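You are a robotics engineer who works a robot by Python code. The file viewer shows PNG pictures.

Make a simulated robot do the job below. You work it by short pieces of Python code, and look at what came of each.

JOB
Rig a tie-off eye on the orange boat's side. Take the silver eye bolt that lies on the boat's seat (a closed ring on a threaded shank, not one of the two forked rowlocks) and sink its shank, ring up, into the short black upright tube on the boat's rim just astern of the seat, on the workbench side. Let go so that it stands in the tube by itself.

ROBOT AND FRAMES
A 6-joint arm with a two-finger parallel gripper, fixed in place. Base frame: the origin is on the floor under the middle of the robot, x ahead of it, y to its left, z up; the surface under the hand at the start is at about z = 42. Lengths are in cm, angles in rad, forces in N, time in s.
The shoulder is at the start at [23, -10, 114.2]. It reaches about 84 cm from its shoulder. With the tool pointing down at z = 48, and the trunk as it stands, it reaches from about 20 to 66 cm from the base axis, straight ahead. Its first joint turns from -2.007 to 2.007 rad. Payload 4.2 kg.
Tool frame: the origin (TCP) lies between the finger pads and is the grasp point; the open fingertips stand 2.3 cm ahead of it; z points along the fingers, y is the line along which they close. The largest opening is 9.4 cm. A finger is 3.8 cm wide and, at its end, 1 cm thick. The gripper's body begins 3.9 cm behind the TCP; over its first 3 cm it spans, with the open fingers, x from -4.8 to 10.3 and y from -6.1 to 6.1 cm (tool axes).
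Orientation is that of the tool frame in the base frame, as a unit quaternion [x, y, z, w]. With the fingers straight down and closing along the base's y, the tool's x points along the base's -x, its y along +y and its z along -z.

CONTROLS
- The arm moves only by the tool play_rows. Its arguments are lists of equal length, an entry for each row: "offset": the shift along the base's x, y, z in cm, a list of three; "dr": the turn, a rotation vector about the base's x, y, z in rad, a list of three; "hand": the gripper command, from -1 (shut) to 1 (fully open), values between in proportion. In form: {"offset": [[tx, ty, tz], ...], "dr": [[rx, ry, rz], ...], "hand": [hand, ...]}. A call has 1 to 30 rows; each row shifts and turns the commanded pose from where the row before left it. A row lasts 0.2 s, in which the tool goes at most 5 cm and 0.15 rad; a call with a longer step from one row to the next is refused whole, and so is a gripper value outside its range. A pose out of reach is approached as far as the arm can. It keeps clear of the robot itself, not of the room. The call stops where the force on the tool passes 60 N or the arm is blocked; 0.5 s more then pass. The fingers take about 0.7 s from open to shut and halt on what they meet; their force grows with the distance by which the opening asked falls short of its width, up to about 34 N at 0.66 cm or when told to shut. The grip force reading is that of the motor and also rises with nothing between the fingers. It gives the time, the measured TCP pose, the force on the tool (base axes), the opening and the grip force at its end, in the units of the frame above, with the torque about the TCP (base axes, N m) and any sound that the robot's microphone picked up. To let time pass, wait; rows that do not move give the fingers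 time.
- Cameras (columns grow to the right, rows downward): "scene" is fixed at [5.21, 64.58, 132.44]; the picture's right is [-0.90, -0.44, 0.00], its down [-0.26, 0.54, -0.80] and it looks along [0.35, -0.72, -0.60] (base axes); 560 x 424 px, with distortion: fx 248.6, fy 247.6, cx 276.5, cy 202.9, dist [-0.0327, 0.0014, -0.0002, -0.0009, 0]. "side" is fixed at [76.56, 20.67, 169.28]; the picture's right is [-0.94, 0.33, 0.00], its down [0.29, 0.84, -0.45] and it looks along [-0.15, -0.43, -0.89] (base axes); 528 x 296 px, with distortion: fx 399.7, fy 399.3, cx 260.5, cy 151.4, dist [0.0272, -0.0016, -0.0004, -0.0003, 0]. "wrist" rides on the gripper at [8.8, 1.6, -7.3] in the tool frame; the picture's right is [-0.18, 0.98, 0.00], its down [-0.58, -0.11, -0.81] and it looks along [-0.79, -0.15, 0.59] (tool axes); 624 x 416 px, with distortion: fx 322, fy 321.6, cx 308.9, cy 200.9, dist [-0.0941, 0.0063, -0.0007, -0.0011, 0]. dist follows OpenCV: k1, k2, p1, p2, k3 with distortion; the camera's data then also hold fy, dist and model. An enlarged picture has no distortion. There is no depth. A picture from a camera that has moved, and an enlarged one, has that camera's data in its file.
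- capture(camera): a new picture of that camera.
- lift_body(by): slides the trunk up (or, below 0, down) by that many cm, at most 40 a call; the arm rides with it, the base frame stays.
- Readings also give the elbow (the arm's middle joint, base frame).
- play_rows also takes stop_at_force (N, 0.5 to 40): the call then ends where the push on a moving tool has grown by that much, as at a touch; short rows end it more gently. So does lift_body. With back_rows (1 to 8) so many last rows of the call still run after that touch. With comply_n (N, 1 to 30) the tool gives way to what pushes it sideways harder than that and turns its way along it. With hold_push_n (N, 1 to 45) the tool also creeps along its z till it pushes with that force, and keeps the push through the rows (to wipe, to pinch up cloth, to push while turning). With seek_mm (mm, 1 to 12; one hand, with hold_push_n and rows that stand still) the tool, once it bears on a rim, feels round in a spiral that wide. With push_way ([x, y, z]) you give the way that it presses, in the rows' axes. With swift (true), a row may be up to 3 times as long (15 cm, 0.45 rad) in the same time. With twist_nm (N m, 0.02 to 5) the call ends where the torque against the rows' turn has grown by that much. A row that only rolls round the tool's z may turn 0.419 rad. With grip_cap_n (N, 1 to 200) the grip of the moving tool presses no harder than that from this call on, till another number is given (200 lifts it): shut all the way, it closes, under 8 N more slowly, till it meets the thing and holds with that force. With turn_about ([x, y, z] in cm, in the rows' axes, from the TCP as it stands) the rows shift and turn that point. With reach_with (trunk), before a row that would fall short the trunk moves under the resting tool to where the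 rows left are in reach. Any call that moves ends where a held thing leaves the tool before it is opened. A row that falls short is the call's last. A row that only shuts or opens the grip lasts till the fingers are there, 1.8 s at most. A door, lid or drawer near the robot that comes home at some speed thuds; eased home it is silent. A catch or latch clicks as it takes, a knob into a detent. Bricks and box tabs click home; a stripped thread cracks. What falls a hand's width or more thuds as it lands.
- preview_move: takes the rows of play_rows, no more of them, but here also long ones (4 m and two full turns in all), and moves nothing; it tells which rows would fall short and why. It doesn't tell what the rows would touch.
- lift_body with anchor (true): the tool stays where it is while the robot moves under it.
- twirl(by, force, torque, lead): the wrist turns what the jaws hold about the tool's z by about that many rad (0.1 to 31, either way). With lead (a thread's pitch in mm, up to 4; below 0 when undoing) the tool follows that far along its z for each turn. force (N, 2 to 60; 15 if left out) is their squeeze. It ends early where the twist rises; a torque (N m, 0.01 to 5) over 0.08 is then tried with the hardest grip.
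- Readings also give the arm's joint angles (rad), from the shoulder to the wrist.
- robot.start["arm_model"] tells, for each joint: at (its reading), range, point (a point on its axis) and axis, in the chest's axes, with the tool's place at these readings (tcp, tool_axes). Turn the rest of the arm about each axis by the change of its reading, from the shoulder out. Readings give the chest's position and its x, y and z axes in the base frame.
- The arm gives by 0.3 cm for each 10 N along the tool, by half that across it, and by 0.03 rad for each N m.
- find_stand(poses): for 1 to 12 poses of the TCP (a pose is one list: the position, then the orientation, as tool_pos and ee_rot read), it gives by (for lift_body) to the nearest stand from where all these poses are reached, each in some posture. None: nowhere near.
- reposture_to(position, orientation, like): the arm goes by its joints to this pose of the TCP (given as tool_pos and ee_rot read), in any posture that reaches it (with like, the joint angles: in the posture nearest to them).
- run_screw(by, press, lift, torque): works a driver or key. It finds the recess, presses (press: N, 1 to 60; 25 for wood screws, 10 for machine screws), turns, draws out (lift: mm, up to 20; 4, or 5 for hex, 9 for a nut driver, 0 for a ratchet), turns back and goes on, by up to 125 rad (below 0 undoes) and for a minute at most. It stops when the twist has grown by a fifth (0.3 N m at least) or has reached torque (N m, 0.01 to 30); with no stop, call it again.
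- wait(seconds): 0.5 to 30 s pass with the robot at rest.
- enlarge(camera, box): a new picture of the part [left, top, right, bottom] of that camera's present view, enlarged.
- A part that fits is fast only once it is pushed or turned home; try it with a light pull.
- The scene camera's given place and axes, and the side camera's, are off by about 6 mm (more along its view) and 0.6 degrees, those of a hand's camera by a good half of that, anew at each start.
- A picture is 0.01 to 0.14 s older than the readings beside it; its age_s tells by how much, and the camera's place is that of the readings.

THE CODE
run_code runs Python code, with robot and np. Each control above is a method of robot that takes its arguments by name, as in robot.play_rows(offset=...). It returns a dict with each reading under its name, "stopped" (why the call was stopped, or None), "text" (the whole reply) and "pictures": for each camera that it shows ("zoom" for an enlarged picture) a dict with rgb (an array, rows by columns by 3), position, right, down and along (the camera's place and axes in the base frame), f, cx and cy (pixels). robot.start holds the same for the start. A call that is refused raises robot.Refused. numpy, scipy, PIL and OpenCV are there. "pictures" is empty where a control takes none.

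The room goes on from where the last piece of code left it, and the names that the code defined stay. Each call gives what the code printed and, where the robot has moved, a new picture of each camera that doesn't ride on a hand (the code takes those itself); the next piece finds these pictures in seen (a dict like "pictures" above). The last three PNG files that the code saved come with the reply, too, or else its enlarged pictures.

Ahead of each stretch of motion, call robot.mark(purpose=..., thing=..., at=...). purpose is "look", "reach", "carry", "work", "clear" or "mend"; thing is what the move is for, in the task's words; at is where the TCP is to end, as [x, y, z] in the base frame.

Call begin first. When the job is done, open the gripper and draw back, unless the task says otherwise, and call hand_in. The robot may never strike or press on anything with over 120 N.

Request:
begin()

```text
The code runs in /workdir/runs/start0.
t: 0.0
tool_pos: [55.28, 24.43, 110.63]
ee_rot: [0.0, 1.0, 0.0, 0.0]
force: [0.4, -1.0, 0.8]
torque: [-0.02, 0.03, 0.01]
finger_gap: 9.4
grasp_force: 0.1
joint angles: [-0.822, 0.49, 0.0, 1.696, 0.0, 0.955, 0.82]
elbow: [36.39, 4.51, 143.21]
trunk travel left (down, up): [-73.7, 25.3]
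chest position: [23.12, -0.02, 114.18]
chest axes: [[1.0, 0.0002, 0.0], [-0.0002, 1.0, 0.0], [0.0, 0.0, 1.0]]
at 0 s; pictures: scene, side
```

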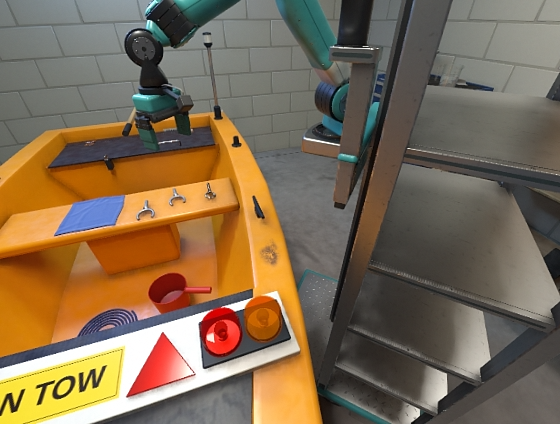

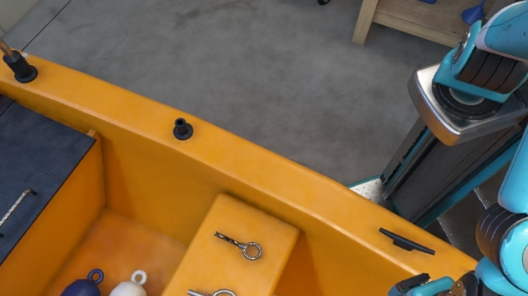

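```python
from PIL import Image
import numpy as np
print(robot.start.keys())
print(robot.start['arm_model'])
for k,v in robot.start['pictures'].items():
    print(k,{a:b for a,b in v.items() if a!='rgb'})
def sv(p,name,s=1):
    im=Image.fromarray(np.asarray(p['rgb']).astype(np.uint8))
    if s!=1: im=im.resize((int(im.width*s),int(im.height*s)),Image.LANCZOS)
    im.save(name)
z1=robot.enlarge(camera='side',box=[195,210,283,276]); 
z2=robot.enlarge(camera='side',box=[140,95,228,161])
z3=robot.enlarge(camera='scene',box=[120,120,280,240])
for z in (z1,z2,z3): print({a:b for a,b in z['pictures']['zoom'].items() if a!='rgb'}, z['pictures']['zoom']['rgb'].shape)
```

```text
dict_keys(['stopped', 'text', 't', 'tool_pos', 'ee_rot', 'force', 'torque', 'finger_gap', 'grasp_force', 'joint angles', 'elbow', 'trunk travel left (down, up)', 'chest position', 'chest axes', 'pictures', 'arm_model'])
{'at': [-0.82135, 0.49096, 0.0, 1.69594, 0.0, 0.9547, 0.82118], 'range': [[-1.95477, 1.95477], [-0.31416, 2.70526], [0.0, 0.0], [0.03491, 2.56563], [-1.46608, 1.46608], [-2.00713, 2.00713], [-3.00197, 3.00197]], 'point': [[-0.01, -10.0, -9.99], [-0.01, -10.0, 0.01], [3.36, -6.38, 9.26], [13.42, 4.43, 29.13], [27.88, 19.97, 18.58], [32.1, 24.51, 14.19], [32.11, 24.51, 7.19]], 'axis': [[0.0, 0.0, -1.0], [-0.7321, 0.6812, 0.0], [0.0, 0.0, 0.0], [-0.7321, 0.6812, 0.0], [-0.3936, -0.423, -0.8162], [-0.7321, 0.6812, 0.0], [0.0, 0.0, -1.0]], 'slides': [False, False, False, False, False, False, False], 'tcp': [32.11, 24.51, -3.51], 'tool_axes': [[-1.0, -0.0003, 0.0], [-0.0003, 1.0, 0.0], [0.0, 0.0, -1.0]]}
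scene {'position': array([  5.21,  64.58, 132.44]), 'right': array([-0.9   , -0.4359,  0.    ]), 'down': array([-0.2596,  0.5359, -0.8034]), 'along': array([ 0.3502, -0.723 , -0.5955]), 'f': 248.6, 'cx': 276.5, 'cy': 202.9, 'fy': 247.6, 'dist': array([-0.0327,  0.0014, -0.0002, -0.0009,  0.    ]), 'model': 'radial', 'age_s': 0.11}
wrist {'position': array([ 46.32,  26.05, 117.99]), 'right': array([1.848e-01, 9.828e-01, 5.000e-04]), 'down': array([ 0.5809, -0.1096,  0.8066]), 'along': array([ 0.7927, -0.1488, -0.5912]), 'f': 322.0, 'cx': 308.9, 'cy': 200.9, 'fy': 321.6, 'dist': array([-0.0941,  0.0063, -0.0007, -0.0011,  0.    ]), 'model': 'radial', 'age_s': 0.125}
side {'position': array([ 76.56,  20.67, 169.28]), 'right': array([-0.9441,  0.3297,  0.    ]), 'down': array([ 0.294 ,  0.8418, -0.4527]), 'along': array([-0.1493, -0.4274, -0.8916]), 'f': 399.7, 'cx': 260.5, 'cy': 151.4, 'fy': 399.3, 'dist': array([ 0.0272, -0.0016, -0.0004, -0.0003,  0.    ]), 'model': 'radial', 'age_s': 0.101}
{'position': array([ 76.56,  20.67, 169.28]), 'right': array([-0.9441,  0.3297,  0.    ]), 'down': array([ 0.294 ,  0.8418, -0.4527]), 'along': array([-0.1493, -0.4274, -0.8916]), 'f': 1799.7, 'cx': 360.3, 'cy': -264.1, 'age_s': 0.101} (296, 528, 3)
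{'position': array([ 76.56,  20.67, 169.28]), 'right': array([-0.9441,  0.3297,  0.    ]), 'down': array([ 0.294 ,  0.8418, -0.4527]), 'along': array([-0.1493, -0.4274, -0.8916]), 'f': 1793.0, 'cx': 606.4, 'cy': 253.0, 'age_s': 0.101} (296, 528, 3)
{'position': array([  5.21,  64.58, 132.44]), 'right': array([-0.9   , -0.4359,  0.    ]), 'down': array([-0.2596,  0.5359, -0.8034]), 'along': array([ 0.3502, -0.723 , -0.5955]), 'f': 854.2, 'cx': 546.7, 'cy': 290.3, 'age_s': 0.11} (420, 560, 3)
at 0 s; pictures: 002_zoom.png, 003_zoom.png, 004_zoom.png
```

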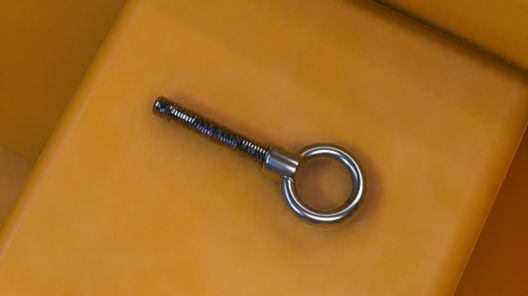

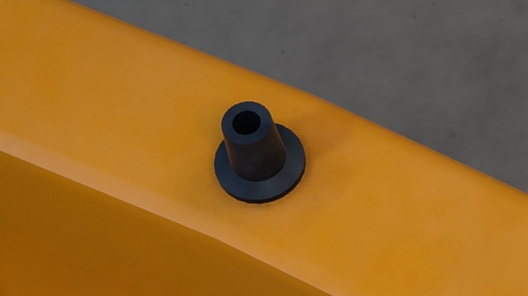

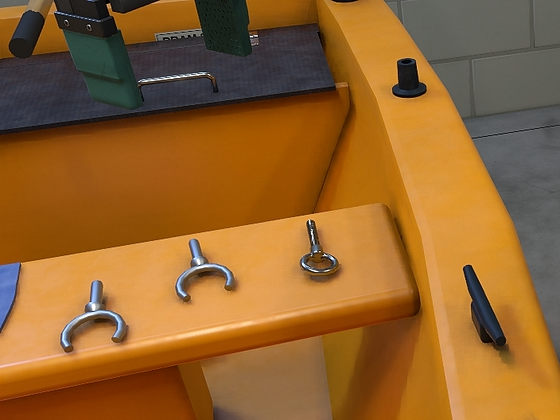

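```python
import cv2
Z={}
Z['side_bolt']=z1['pictures']['zoom'];Z['side_tube']=z2['pictures']['zoom']
Z['scene_bolt']=robot.enlarge(camera='scene',box=[180,168,240,213])['pictures']['zoom']
Z['scene_tube']=robot.enlarge(camera='scene',box=[206,120,266,165])['pictures']['zoom']
w=robot.capture(camera='wrist')['pictures']['wrist']
sv(Z['scene_bolt'],'a.png',2);sv(Z['scene_tube'],'b.png',2);sv(w,'c.png',2)
for k in Z: print(k,Z[k]['f'],Z[k]['cx'],Z[k]['cy'])
```

```text
side_bolt 1799.7 360.3 -264.1
side_tube 1793.0 606.4 253.0
scene_bolt 2303.7 898.4 325.7
scene_tube 2289.9 654.8 770.8
at 0 s; pictures: a.png, b.png, c.png
```

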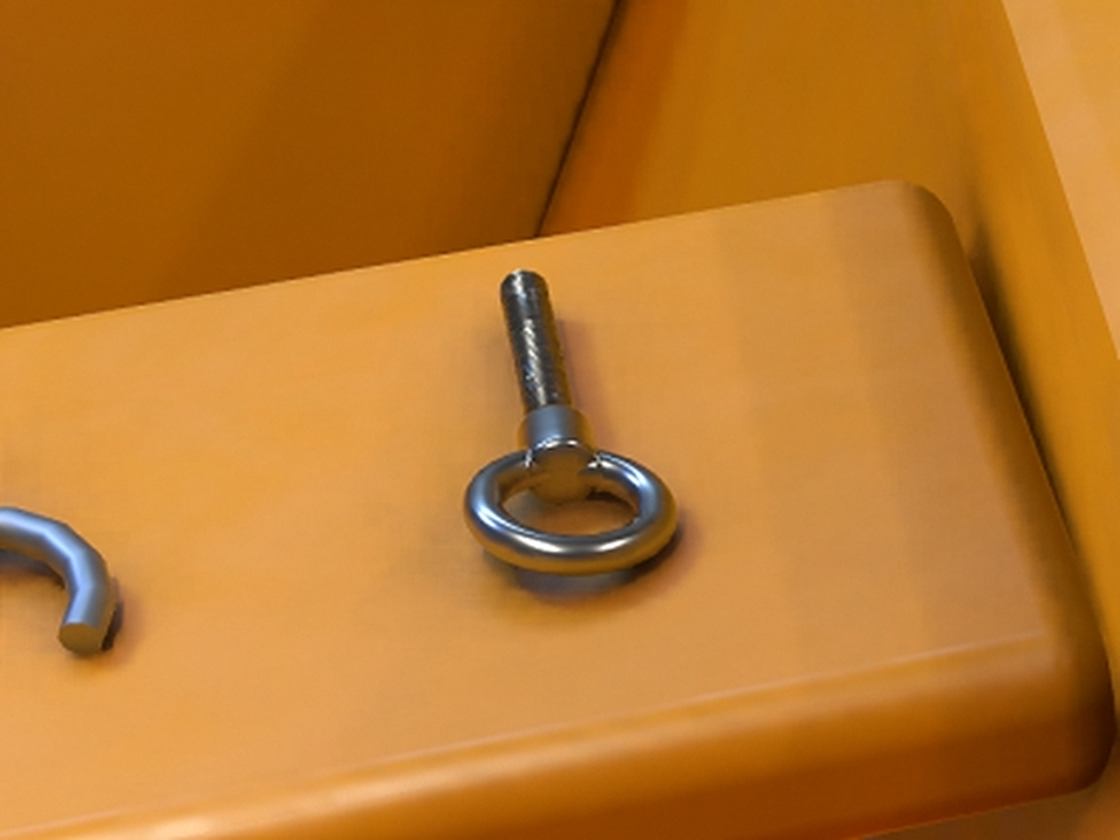

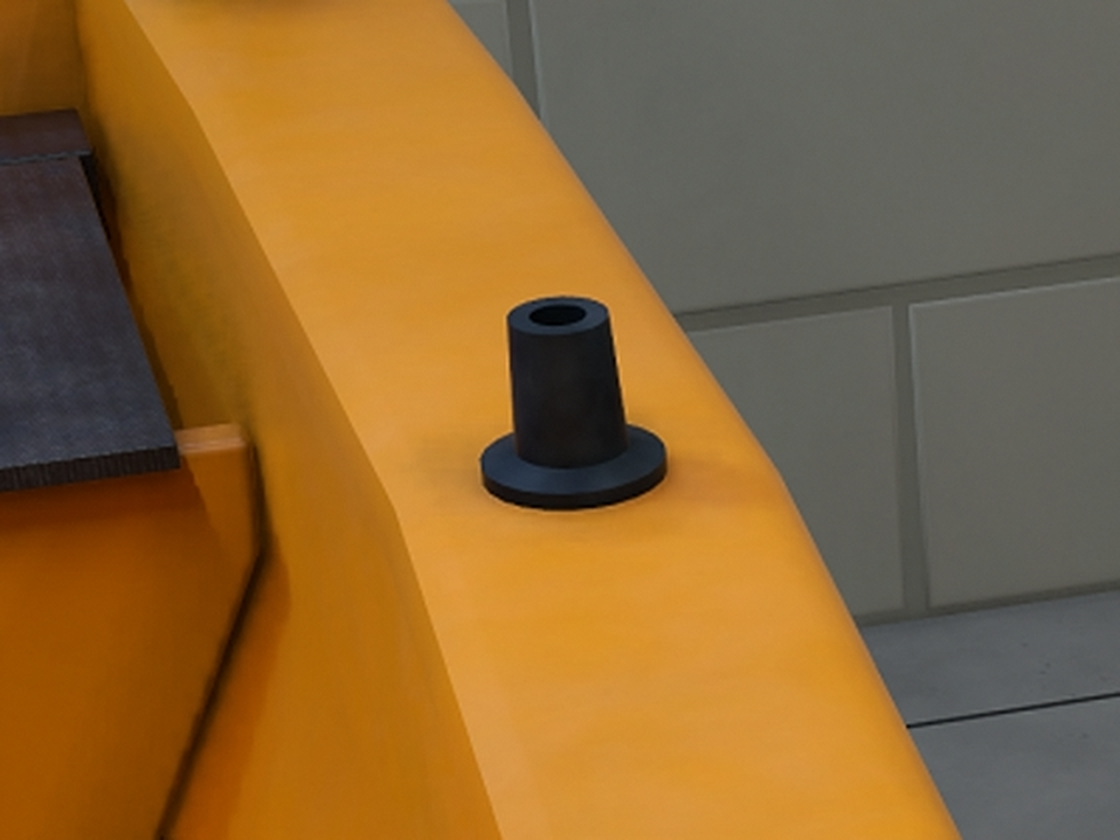

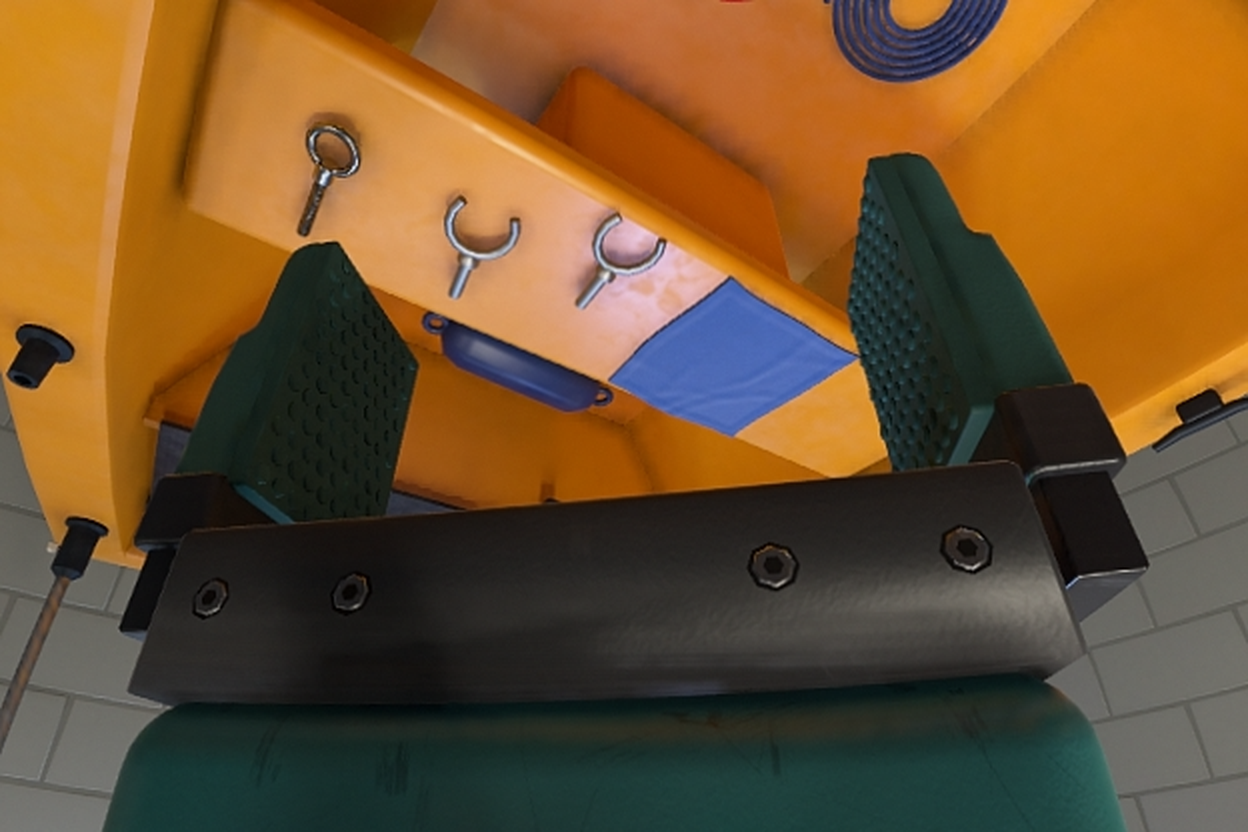

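```python
Z['w_bolt']=robot.enlarge(camera='wrist',box=[110,54,218,126])['pictures']['zoom']
Z['w_tube']=robot.enlarge(camera='wrist',box=[0,145,96,209])['pictures']['zoom']
sv(Z['w_bolt'],'a.png',2);sv(Z['w_tube'],'b.png',2);sv(Z['side_bolt'],'c.png',2)
def ray(p,u,v):
    fy=p.get('fy',p['f'])
    if 'dist' in p:
        K=np.array([[p['f'],0,p['cx']],[0,fy,p['cy']],[0,0,1]])
        x,y=cv2.undistortPoints(np.array([[[u,v]]],float),K,np.array(p['dist'],float))[0,0]
    else: x=(u-p['cx'])/p['f'];y=(v-p['cy'])/fy
    d=np.array(p['along'])+x*np.array(p['right'])+y*np.array(p['down'])
    return np.array(p['position'],float),d/np.linalg.norm(d)
def tri(rs):
    A=np.zeros((3,3));b=np.zeros(3)
    for o,d in rs:
        M=np.eye(3)-np.outer(d,d);A+=M;b+=M@o
    X=np.linalg.solve(A,b)
    return X.round(2),[round(float(np.linalg.norm(np.cross(X-o,d))),2) for o,d in rs]
def proj(p,X):
    X=np.atleast_2d(X)-np.array(p['position'])
    c=np.stack([X@p['right'],X@p['down'],X@p['along']],1)
    fy=p.get('fy',p['f'])
    K=np.array([[p['f'],0,p['cx']],[0,fy,p['cy']],[0,0,1]])
    return cv2.projectPoints(c,np.zeros(3),np.zeros(3),K,np.array(p.get('dist',np.zeros(5)),float))[0][:,0]
print('tube top',tri([ray(Z['side_tube'],246.5,122.5),ray(Z['scene_tube'],557/2,315/2)]))
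print('tube base',tri([ray(Z['side_tube'],260,162),ray(Z['scene_tube'],573/2,460/2)]))
print('ring',tri([ray(Z['side_bolt'],324,184),ray(Z['scene_bolt'],571/2,511/2)]))
print('tip',tri([ray(Z['side_bolt'],157,105),ray(Z['scene_bolt'],523/2,285/2)]))
```

```text
tube top (array([ 77.79, -35.48,  83.83]), [1.02, 1.02])
tube base (array([ 77.76, -35.41,  79.6 ]), [1.07, 1.07])
ring (array([70.39, -2.15, 70.49]), [0.91, 0.91])
tip (array([77.71, -9.46, 70.56]), [1.03, 1.03])
at 0 s; pictures: a.png, b.png, c.png
```

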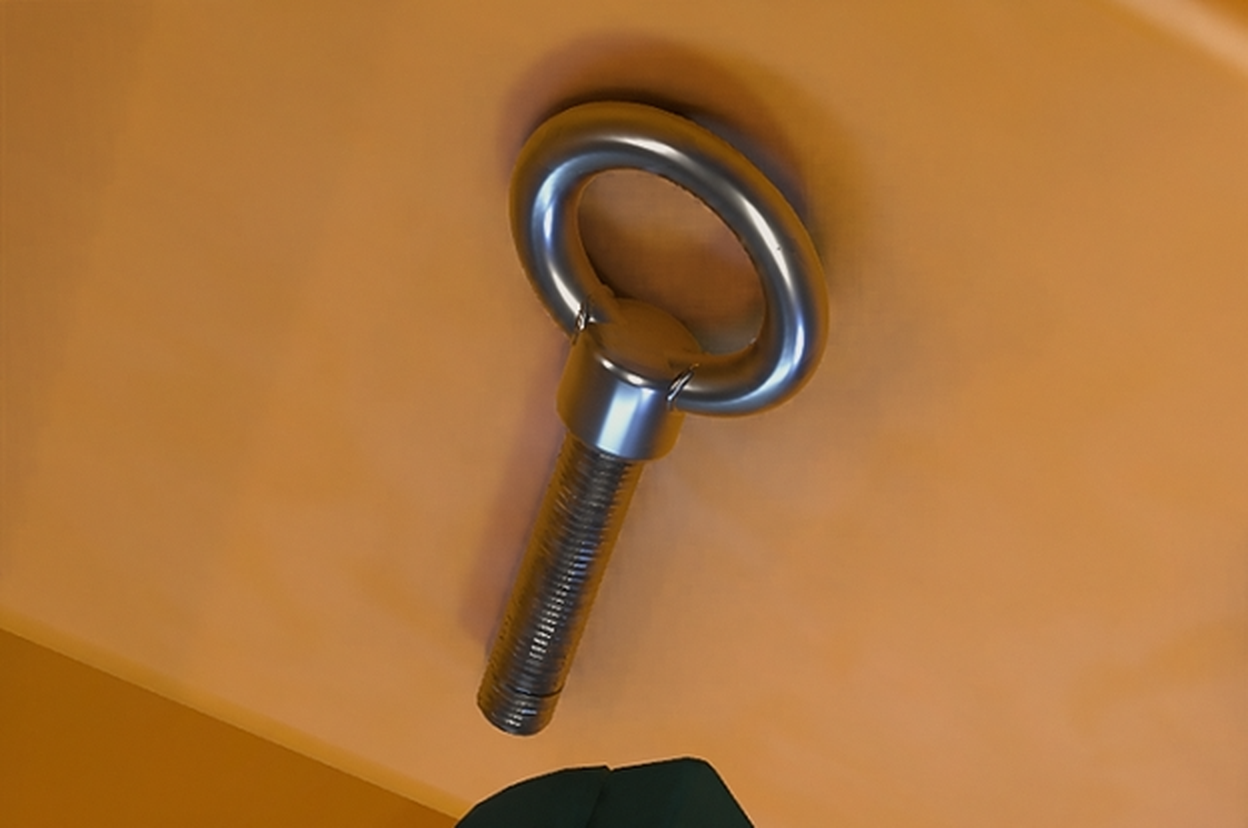

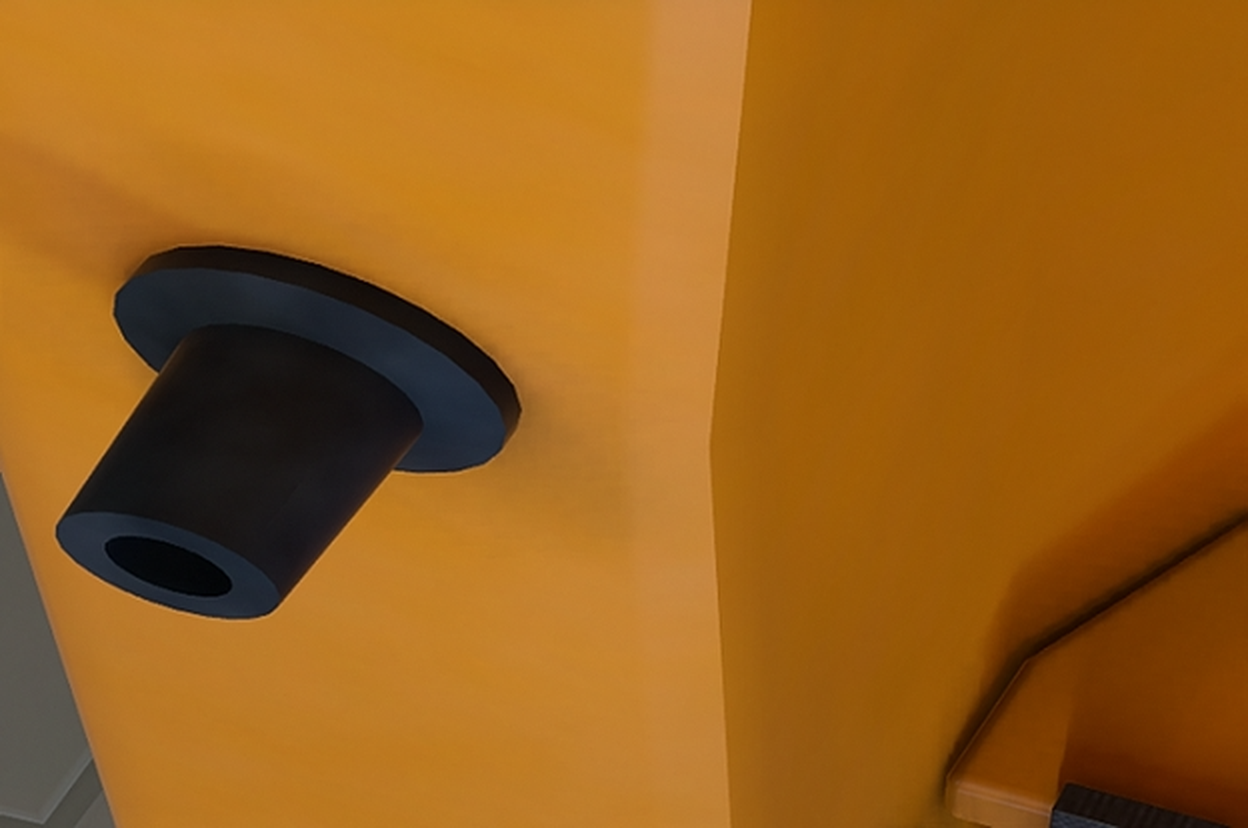

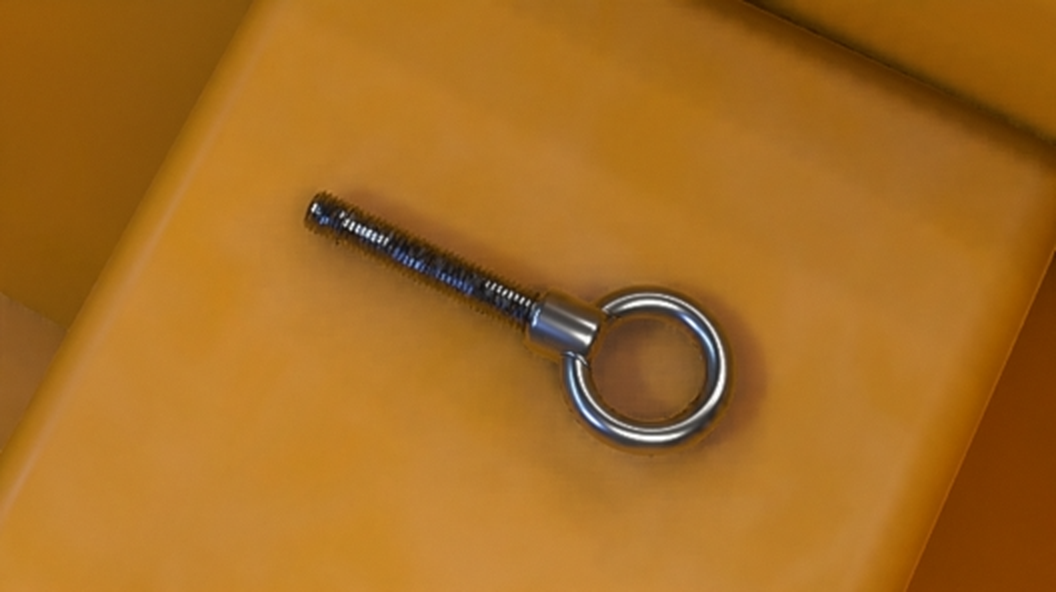

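```python
obs={'tube':[ray(Z['side_tube'],246.5,122.5),ray(Z['scene_tube'],557/2,315/2),ray(Z['w_tube'],168/2,565/2)],
'ring':[ray(Z['side_bolt'],323.5,184),ray(Z['scene_bolt'],571/2,511/2),ray(Z['w_bolt'],669/2,259/2)],
'tip':[ray(Z['side_bolt'],157,105),ray(Z['scene_bolt'],523/2,287/2),ray(Z['w_bolt'],517/2,706/2)]}
for k,r in obs.items():
    print(k,'all',tri(r),'side+w',tri([r[0],r[2]]),'scene+w',tri([r[1],r[2]]))
sv(robot.start['pictures']['scene'],'a.png',2);sv(robot.start['pictures']['side'],'b.png',2)
```

```text
tube all (array([ 77.77, -35.36,  84.17]), [1.09, 0.99, 0.33]) side+w (array([ 77.98, -34.52,  84.59]), [0.59, 0.59]) scene+w (array([ 80.23, -40.29,  82.06]), [0.2, 0.2])
ring all (array([70.48, -2.22, 70.61]), [0.95, 0.89, 0.24]) side+w (array([70.72, -1.76, 70.95]), [0.51, 0.51]) scene+w (array([70.64, -3.06, 70.15]), [0.43, 0.43])
tip all (array([77.75, -9.49, 70.65]), [1.04, 1.0, 0.21]) side+w (array([78.02, -8.98, 70.9 ]), [0.55, 0.55]) scene+w (array([ 77.95, -10.43,  70.22]), [0.49, 0.49])
at 0 s; pictures: a.png, b.png
```

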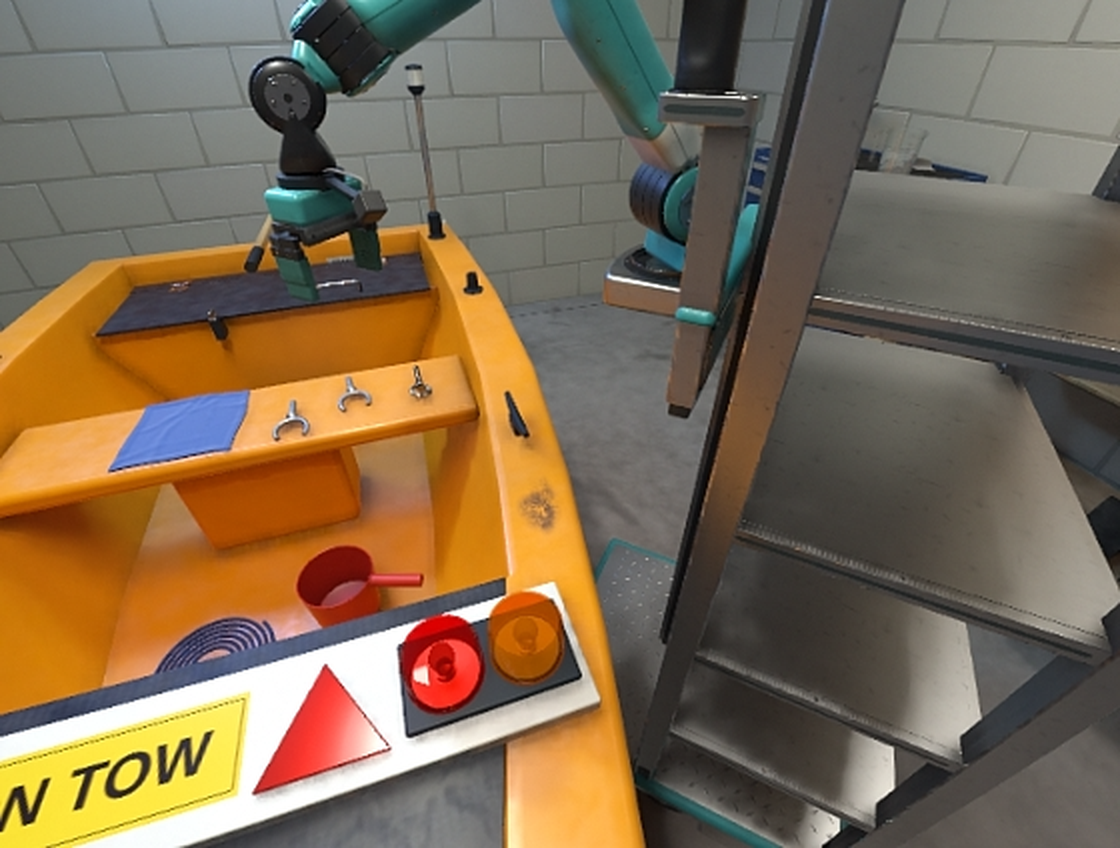

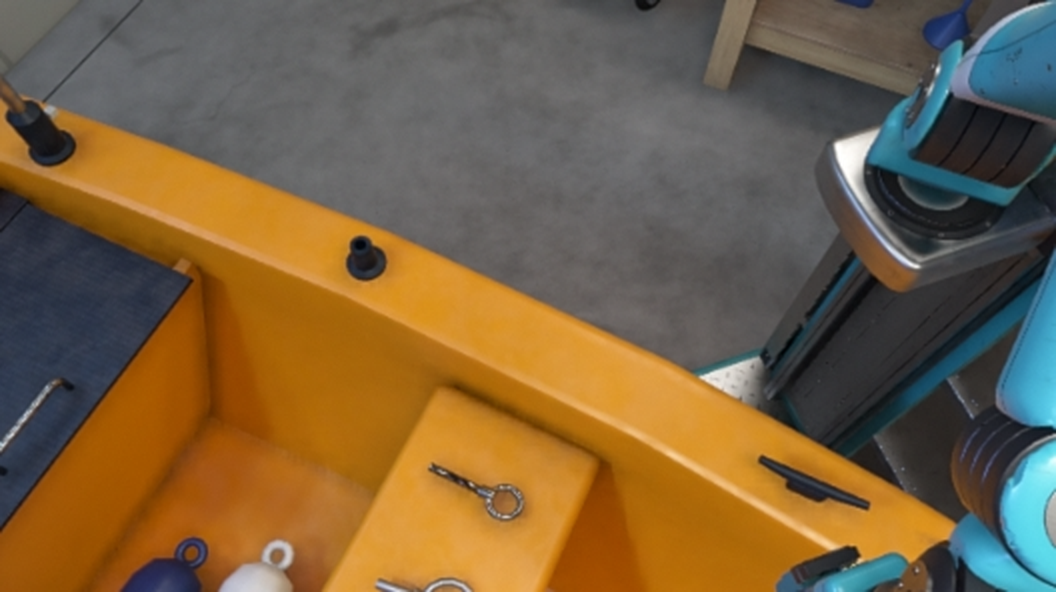

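```python
from scipy.spatial.transform import Rotation as Rot, Slerp
from scipy.optimize import least_squares
am=robot.start['arm_model'];q0=np.array(am['at']);rng=np.array(am['range'])
chest=np.array(robot.start['chest position'])
def fk(q,ch=None,pts=False):
    ch=chest if ch is None else ch
    R=np.eye(3);t=np.zeros(3);P=[]
    for i in range(7):
        ax=np.array(am['axis'][i]);p=np.array(am['point'][i])
        P.append(R@p+t+ch)
        if np.linalg.norm(ax)<.5: continue
        Ri=Rot.from_rotvec(ax/np.linalg.norm(ax)*(q[i]-q0[i])).as_matrix()
        t=t+R@(p-Ri@p);R=R@Ri
    out=(R@np.array(am['tcp'])+t+ch,R@np.array(am['tool_axes']).T)
    return out+(np.array(P),) if pts else out
idx=[0,1,3,4,5,6]
def ik(p,R,qi,ch=None):
    def f(x):
        q=np.zeros(7);q[idx]=x;pp,RR=fk(q,ch)
        return np.r_[pp-p,20*Rot.from_matrix(RR@R.T).as_rotvec()]
    s=least_squares(f,np.clip(np.array(qi)[idx],rng[idx,0]+1e-3,rng[idx,1]-1e-3),bounds=(rng[idx,0],rng[idx,1]))
    q=np.zeros(7);q[idx]=s.x
    return q,np.linalg.norm(s.fun)
Rdown=np.diag([-1.,1,-1])
def Rt(yaw,a): # yaw of shank direction, a = lean of tool z toward it (deg)
    return Rot.from_euler('z',yaw,degrees=True).as_matrix()@Rot.from_euler('y',-a,degrees=True).as_matrix()@Rdown
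np.set_printoptions(precision=2,suppress=True)
for dz in (0,-10):
  ch=chest+[0,0,dz]
  for a in (0,15,30,45):
    qg,e=ik(np.array([70.5,-2.2,72]),Rt(-45,a),q0,ch);print('dz',dz,'a',a,'grasp',qg,round(e,2))
    for yaw in (-90,-110,-130,-150,-170):
        q,e=ik(np.array([77.8,-35.4,88.5]),Rt(yaw,a-90),qg,ch);q2,e2=ik(np.array([77.8,-35.4,98]),Rt(yaw,a-90),q,ch)
        print('    ',yaw,q,round(e,2),q2,round(e2,2))
zf=robot.enlarge(camera='scene',box=[115,80,215,155])['pictures']['zoom'];sv(zf,'a.png',2)
```

```text
dz 0 a 0 grasp [-0.16  1.36  0.    1.47 -0.    0.31  0.95] 0.0
     -90 [ 0.81  1.56  0.    0.79 -1.47  0.51  2.16] 14.33 [ 0.8   1.35  0.    0.97 -1.47  0.49  2.19] 14.37
     -110 [ 0.83  1.64  0.    0.7  -1.47  0.29  2.29] 9.54 [ 0.83  1.4   0.    0.93 -1.47  0.28  2.3 ] 9.38
     -130 [ 0.85  1.73  0.    0.59 -1.47  0.09  2.38] 4.44 [ 0.85  1.44  0.    0.93 -1.47  0.1   2.33] 4.29
     -150 [ 0.86  1.71  0.    0.79 -1.46 -0.15  2.22] 0.0 [ 0.86  1.41  0.    1.14 -1.47 -0.15  2.17] 0.01
     -170 [ 0.81  1.56  0.    1.27 -1.37 -0.55  1.95] 0.0 [ 0.81  1.29  0.    1.52 -1.36 -0.55  1.97] 0.0
dz 0 a 15 grasp [-0.28  1.35  0.    1.56  0.23  0.1   1.03] 0.0
     -90 [ 0.8   1.57  0.    0.68 -1.47  0.66  2.15] 11.21 [ 0.79  1.35  0.    0.87 -1.47  0.64  2.18] 11.26
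     -110 [ 0.83  1.64  0.    0.6  -1.47  0.46  2.32] 6.66 [ 0.82  1.4   0.    0.82 -1.47  0.45  2.34] 6.44
     -130 [ 0.85  1.74  0.    0.45 -1.47  0.29  2.48] 1.66 [ 0.85  1.44  0.    0.79 -1.47  0.29  2.44] 1.2
     -150 [ 0.84  1.5   0.    1.09 -1.24 -0.03  2.16] 0.0 [ 0.84  1.24  0.    1.3  -1.24 -0.02  2.2 ] 0.0
     -170 [ 0.79  1.37  0.    1.46 -1.09 -0.46  2.08] 0.0 [ 0.78  1.12  0.    1.63 -1.05 -0.43  2.16] 0.0
dz 0 a 30 grasp [-0.41  1.4   0.    1.59  0.48 -0.05  1.17] 0.0
     -90 [ 0.77  1.58  0.    0.55 -1.46  0.81  2.18] 8.37 [ 0.77  1.36  0.    0.74 -1.47  0.8   2.21] 8.36
     -110 [ 0.8   1.64  0.    0.47 -1.45  0.64  2.39] 4.4 [ 0.8   1.4   0.    0.68 -1.47  0.64  2.42] 4.06
     -130 [ 0.82  1.69  0.    0.41 -1.39  0.51  2.54] 0.05 [ 0.82  1.36  0.    0.82 -1.35  0.49  2.45] 0.0
     -150 [ 0.79  1.34  0.    1.24 -1.    0.08  2.17] 0.0 [ 0.8   1.11  0.    1.38 -1.01  0.13  2.25] 0.0
     -170 [ 0.73  1.22  0.    1.54 -0.8  -0.32  2.27] 0.0 [ 0.73  0.99  0.    1.66 -0.77 -0.24  2.36] 0.0
dz 0 a 45 grasp [-0.53  1.5   0.    1.54  0.76 -0.11  1.32] 0.0
     -90 [ 0.72  1.51  0.    0.58 -1.26  0.97  2.02] 5.55 [ 0.73  1.35  0.    0.63 -1.42  0.97  2.21] 5.74
     -110 [ 0.75  1.56  0.    0.51 -1.28  0.83  2.3 ] 2.38 [ 0.76  1.4   0.    0.56 -1.43  0.84  2.48] 2.31
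     -130 [ 0.75  1.4   0.    0.91 -1.01  0.58  2.21] 0.0 [ 0.76  1.2   0.    1.   -1.07  0.64  2.32] 0.0
     -150 [ 0.72  1.23  0.    1.3  -0.76  0.22  2.22] 0.0 [ 0.72  1.02  0.    1.38 -0.78  0.31  2.31] 0.0
     -170 [ 0.66  1.13  0.    1.53 -0.55 -0.09  2.43] 0.0 [ 0.66  0.91  0.    1.6  -0.55  0.03  2.5 ] 0.0
dz -10 a 0 grasp [-0.16  1.1   0.    1.65  0.    0.39  0.95] 0.0
     -90 [ 0.8   1.34  0.    0.98 -1.47  0.49  2.2 ] 14.39 [ 0.8   1.15  0.    1.09 -1.47  0.44  2.29] 15.16
     -110 [ 0.83  1.39  0.    0.94 -1.47  0.28  2.31] 9.39 [ 0.82  1.18  0.    1.06 -1.47  0.26  2.4 ] 9.83
     -130 [ 0.85  1.42  0.    0.94 -1.47  0.1   2.33] 4.29 [ 0.84  1.2   0.    1.09 -1.47  0.09  2.41] 4.43
     -150 [ 0.86  1.4   0.    1.15 -1.47 -0.15  2.17] 0.0 [ 0.86  1.16  0.    1.3  -1.45 -0.15  2.25] 0.0
     -170 [ 0.81  1.27  0.    1.53 -1.35 -0.55  1.97] 0.0 [ 0.81  1.02  0.    1.66 -1.28 -0.52  2.11] 0.0
dz -10 a 15 grasp [-0.28  1.08  0.    1.75  0.23  0.18  1.01] 0.0
     -90 [ 0.79  1.34  0.    0.88 -1.47  0.64  2.18] 11.29 [ 0.79  1.14  0.    1.   -1.47  0.61  2.26] 12.25
     -110 [ 0.82  1.38  0.    0.83 -1.47  0.45  2.34] 6.46 [ 0.82  1.17  0.    0.97 -1.47  0.43  2.41] 7.13
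     -130 [ 0.85  1.43  0.    0.8  -1.47  0.29  2.44] 1.2 [ 0.85  1.2   0.    0.96 -1.47  0.29  2.51] 1.62
     -150 [ 0.84  1.23  0.    1.31 -1.24 -0.02  2.2 ] 0.0 [ 0.84  1.02  0.    1.38 -1.24  0.03  2.33] 0.0
     -170 [ 0.78  1.1   0.    1.64 -1.05 -0.42  2.17] 0.0 [ 0.78  0.87  0.    1.71 -0.99 -0.34  2.32] 0.0
dz -10 a 30 grasp [-0.41  1.13  0.    1.79  0.48  0.01  1.14] 0.0
     -90 [ 0.77  1.34  0.    0.75 -1.47  0.8   2.21] 8.39 [ 0.77  1.14  0.    0.88 -1.47  0.77  2.26] 9.49
     -110 [ 0.8   1.39  0.    0.69 -1.47  0.64  2.42] 4.08 [ 0.8   1.17  0.    0.83 -1.47  0.63  2.48] 4.93
     -130 [ 0.82  1.35  0.    0.82 -1.35  0.49  2.46] 0.0 [ 0.82  1.21  0.    0.78 -1.45  0.52  2.66] 0.0
     -150 [ 0.8   1.1   0.    1.38 -1.01  0.14  2.26] 0.0 [ 0.8   0.92  0.    1.4  -1.04  0.23  2.41] 0.0
     -170 [ 0.73  0.97  0.    1.66 -0.77 -0.23  2.36] 0.0 [ 0.72  0.77  0.    1.68 -0.75 -0.1   2.49] 0.0
dz -10 a 45 grasp [-0.53  1.22  0.    1.78  0.76 -0.08  1.3 ] 0.0
     -90 [ 0.73  1.35  0.    0.64 -1.43  0.97  2.22] 5.78 [ 0.73  1.15  0.    0.75 -1.47  0.95  2.29] 6.94
     -110 [ 0.76  1.39  0.    0.56 -1.43  0.84  2.49] 2.33 [ 0.76  1.18  0.    0.68 -1.47  0.84  2.57] 3.29
     -130 [ 0.76  1.19  0.    1.   -1.08  0.64  2.33] 0.0 [ 0.77  1.09  0.    0.88 -1.26  0.73  2.59] 0.0
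     -150 [ 0.72  1.01  0.    1.38 -0.78  0.32  2.32] 0.0 [ 0.73  0.85  0.    1.36 -0.84  0.45  2.46] 0.0
     -170 [ 0.66  0.9   0.    1.6  -0.55  0.03  2.5 ] 0.0 [ 0.66  0.72  0.    1.59 -0.56  0.2   2.61] 0.0
at 0 s; pictures: a.png
```

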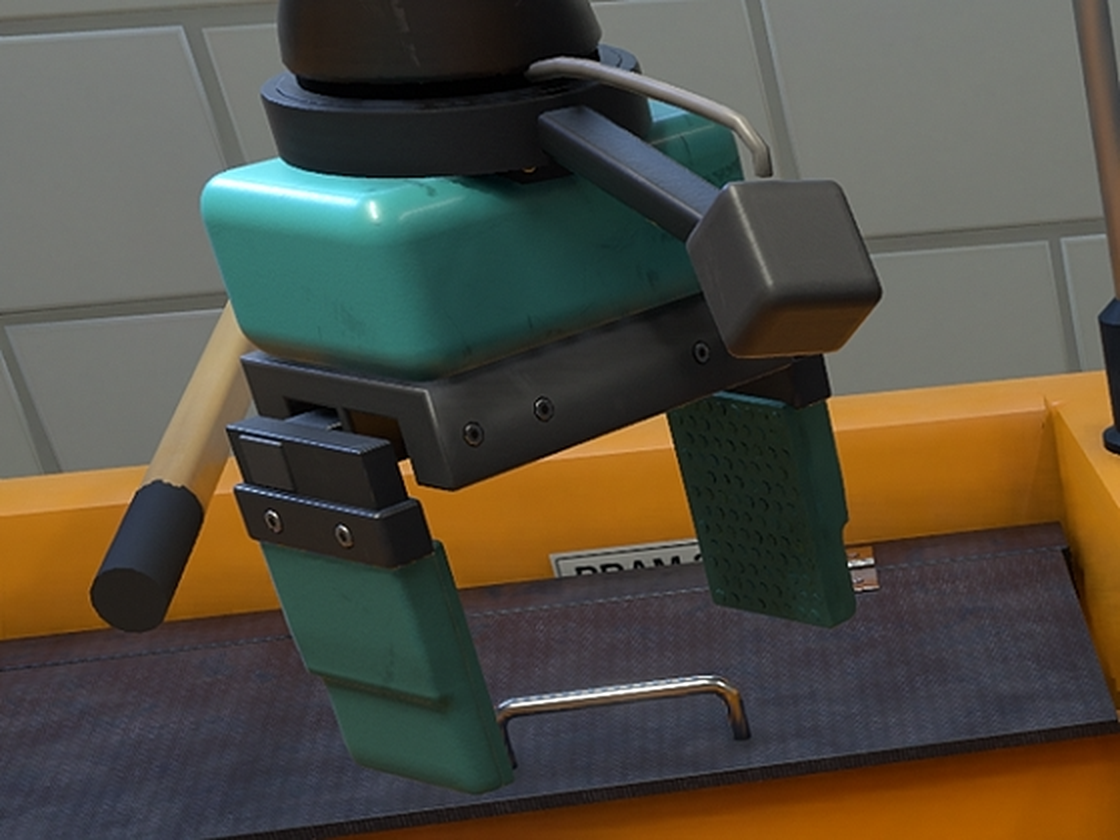

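```python
from PIL import ImageDraw
def pose(r): return np.array(r['tool_pos'],float),Rot.from_quat(r['ee_rot']).as_matrix()
def overlay(p,polys,name,s=2):
    im=Image.fromarray(np.asarray(p['rgb']).astype(np.uint8));im=im.resize((im.width*s,im.height*s),Image.LANCZOS);d=ImageDraw.Draw(im)
    for P in polys:
        uv=(proj(p,np.array(P,float))+.5)*s-.5
        if len(uv)==1: d.ellipse([*(uv[0]-3),*(uv[0]+3)],outline='red')
        else: d.line([tuple(x) for x in uv],fill='red')
    im.save(name)
def fingers(p,R,gap):
    return [[p+R@np.array([x,sg*gap/2,z]) for x,z in [(1.9,-2.3),(1.9,2.3),(-1.9,2.3),(-1.9,-2.3),(1.9,-2.3)]] for sg in(-1,1)]
p0,R0=pose(robot.start);w0=w
overlay(w,fingers(p0,R0,9.4),'a.png');overlay(zf,fingers(p0,R0,9.4),'b.png')
def rows_from(ps,Rs,hs):
    return dict(offset=[(ps[i+1]-ps[i]).tolist() for i in range(len(ps)-1)],dr=[Rot.from_matrix(Rs[i+1]@Rs[i].T).as_rotvec().tolist() for i in range(len(ps)-1)],hand=[float(h) for h in hs[1:]])
def ease(n):
    t=np.linspace(0,1,n+1);return .4*t+.6*(3*t*t-2*t**3)
def line(p,R,p1,R1,n,h0,h1):
    s=ease(n);rv=Rot.from_matrix(R1@R.T).as_rotvec()
    return rows_from([p+(p1-p)*x for x in s],[Rot.from_rotvec(rv*x).as_matrix()@R for x in s],[h0+(h1-h0)*x for x in s])
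Rg=Rt(-45,15);ct=np.array([.85,0,1.75])
ring=np.array([70.5,-2.2,70.6]);pg=ring-Rg@ct;pre=pg-Rg[:,2]*6
rw=line(p0,R0,pre,Rg,14,1,.55);print(pg,pre,np.linalg.norm(rw['offset'],axis=1).max())
print(robot.preview_move(**rw)['text'])
```

```text
[70.76 -2.46 72.51] [69.66 -1.36 78.31] 4.046397382908538
every row is in reach
at 0 s; pictures: scene, side, a.png, b.png
```

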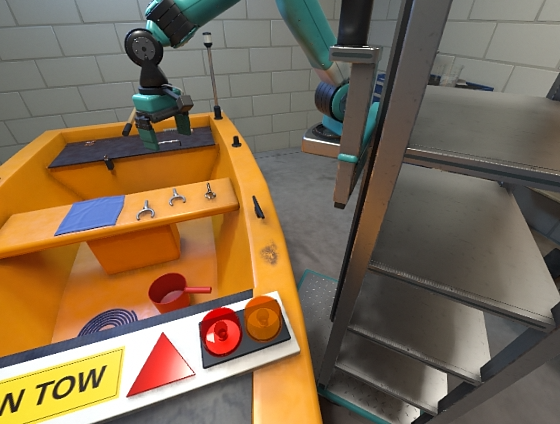

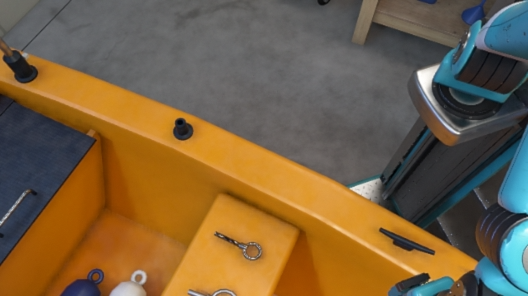

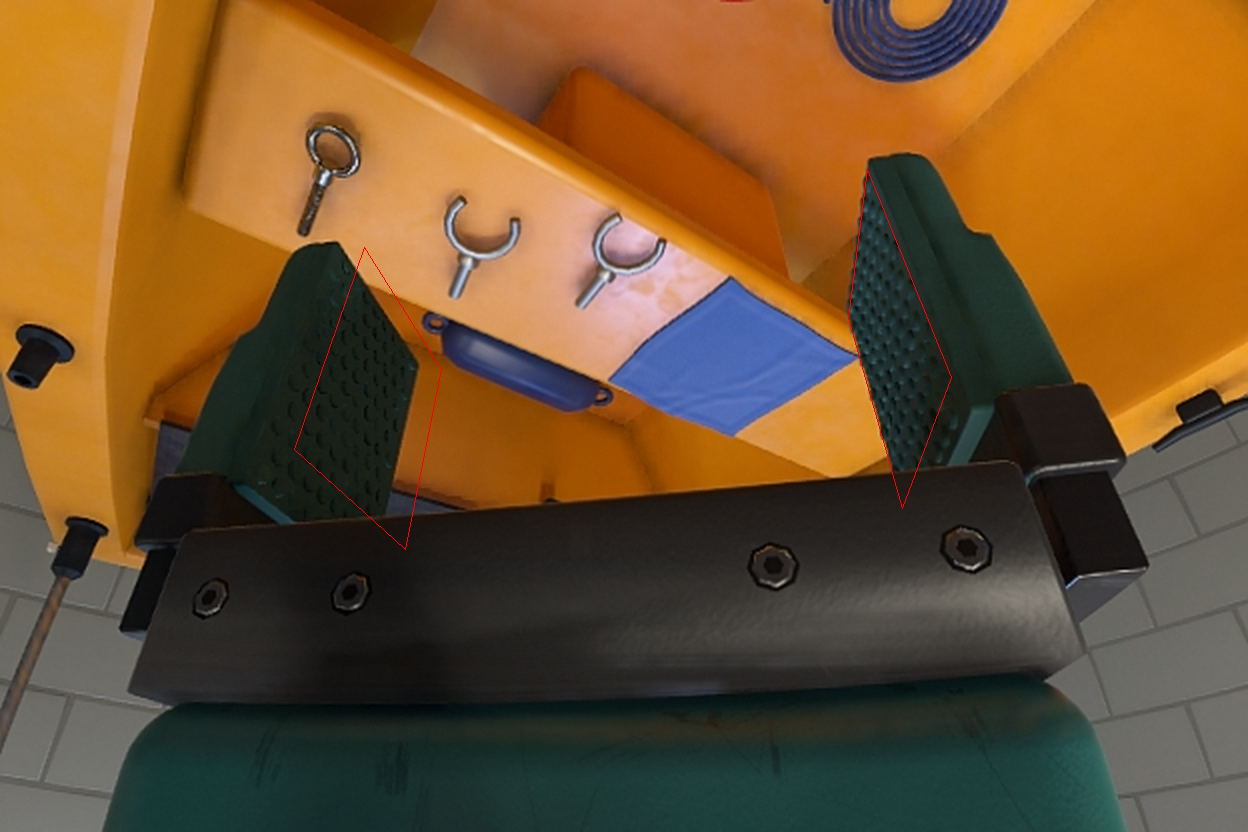

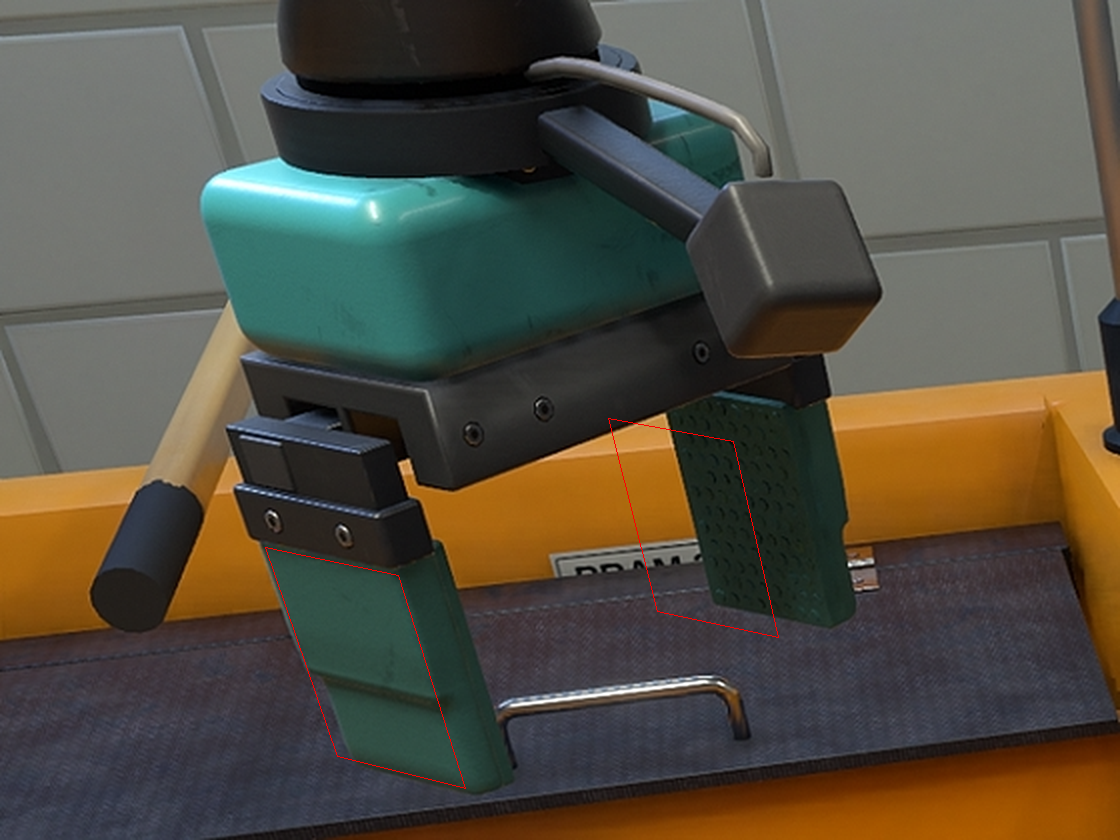

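```python
Z['w_fl']=robot.enlarge(camera='wrist',box=[120,110,246,194])['pictures']['zoom']
Z['w_fr']=robot.enlarge(camera='wrist',box=[370,66,535,176])['pictures']['zoom']
robot.mark(purpose='reach',thing='silver eye bolt',at=pg.tolist())
r1=robot.play_rows(**rw);print(r1['text'])
w1=robot.capture(camera='wrist')['pictures']['wrist'];p1,R1=pose(r1)
overlay(w1,fingers(p1,R1,r1['finger_gap'])+[[ring],[[77.75,-9.49,70.65]]],'a.png')
Z['sc1']=robot.enlarge(camera='scene',box=[170,152,250,212])['pictures']['zoom'];sv(Z['sc1'],'b.png',2)
Z['sd1']=robot.enlarge(camera='side',box=[195,200,313,266])['pictures']['zoom'];sv(Z['sd1'],'c.png',2)
```

```text
t: 3.5
tool_pos: [69.49, -1.21, 78.27]
ee_rot: [0.378, 0.917, -0.05, 0.12]
force: [-0.5, -0.2, 0.3]
torque: [-0.01, 0.0, 0.0]
finger_gap: 7.14
grasp_force: 0.1
joint angles: [-0.307, 1.175, 0.0, 1.717, 0.232, 0.124, 1.045]
elbow: [55.12, -0.06, 124.38]
joints allow a turn about the tool's z of: [1.92, -4.014]
trunk travel left (down, up): [-73.7, 25.3]
chest position: [23.12, -0.02, 114.18]
chest axes: [[1.0, 0.0, -0.0001], [0.0, 1.0, 0.0], [0.0001, 0.0, 1.0]]
at 3 s; pictures: scene, side, a.png, b.png, c.png
```

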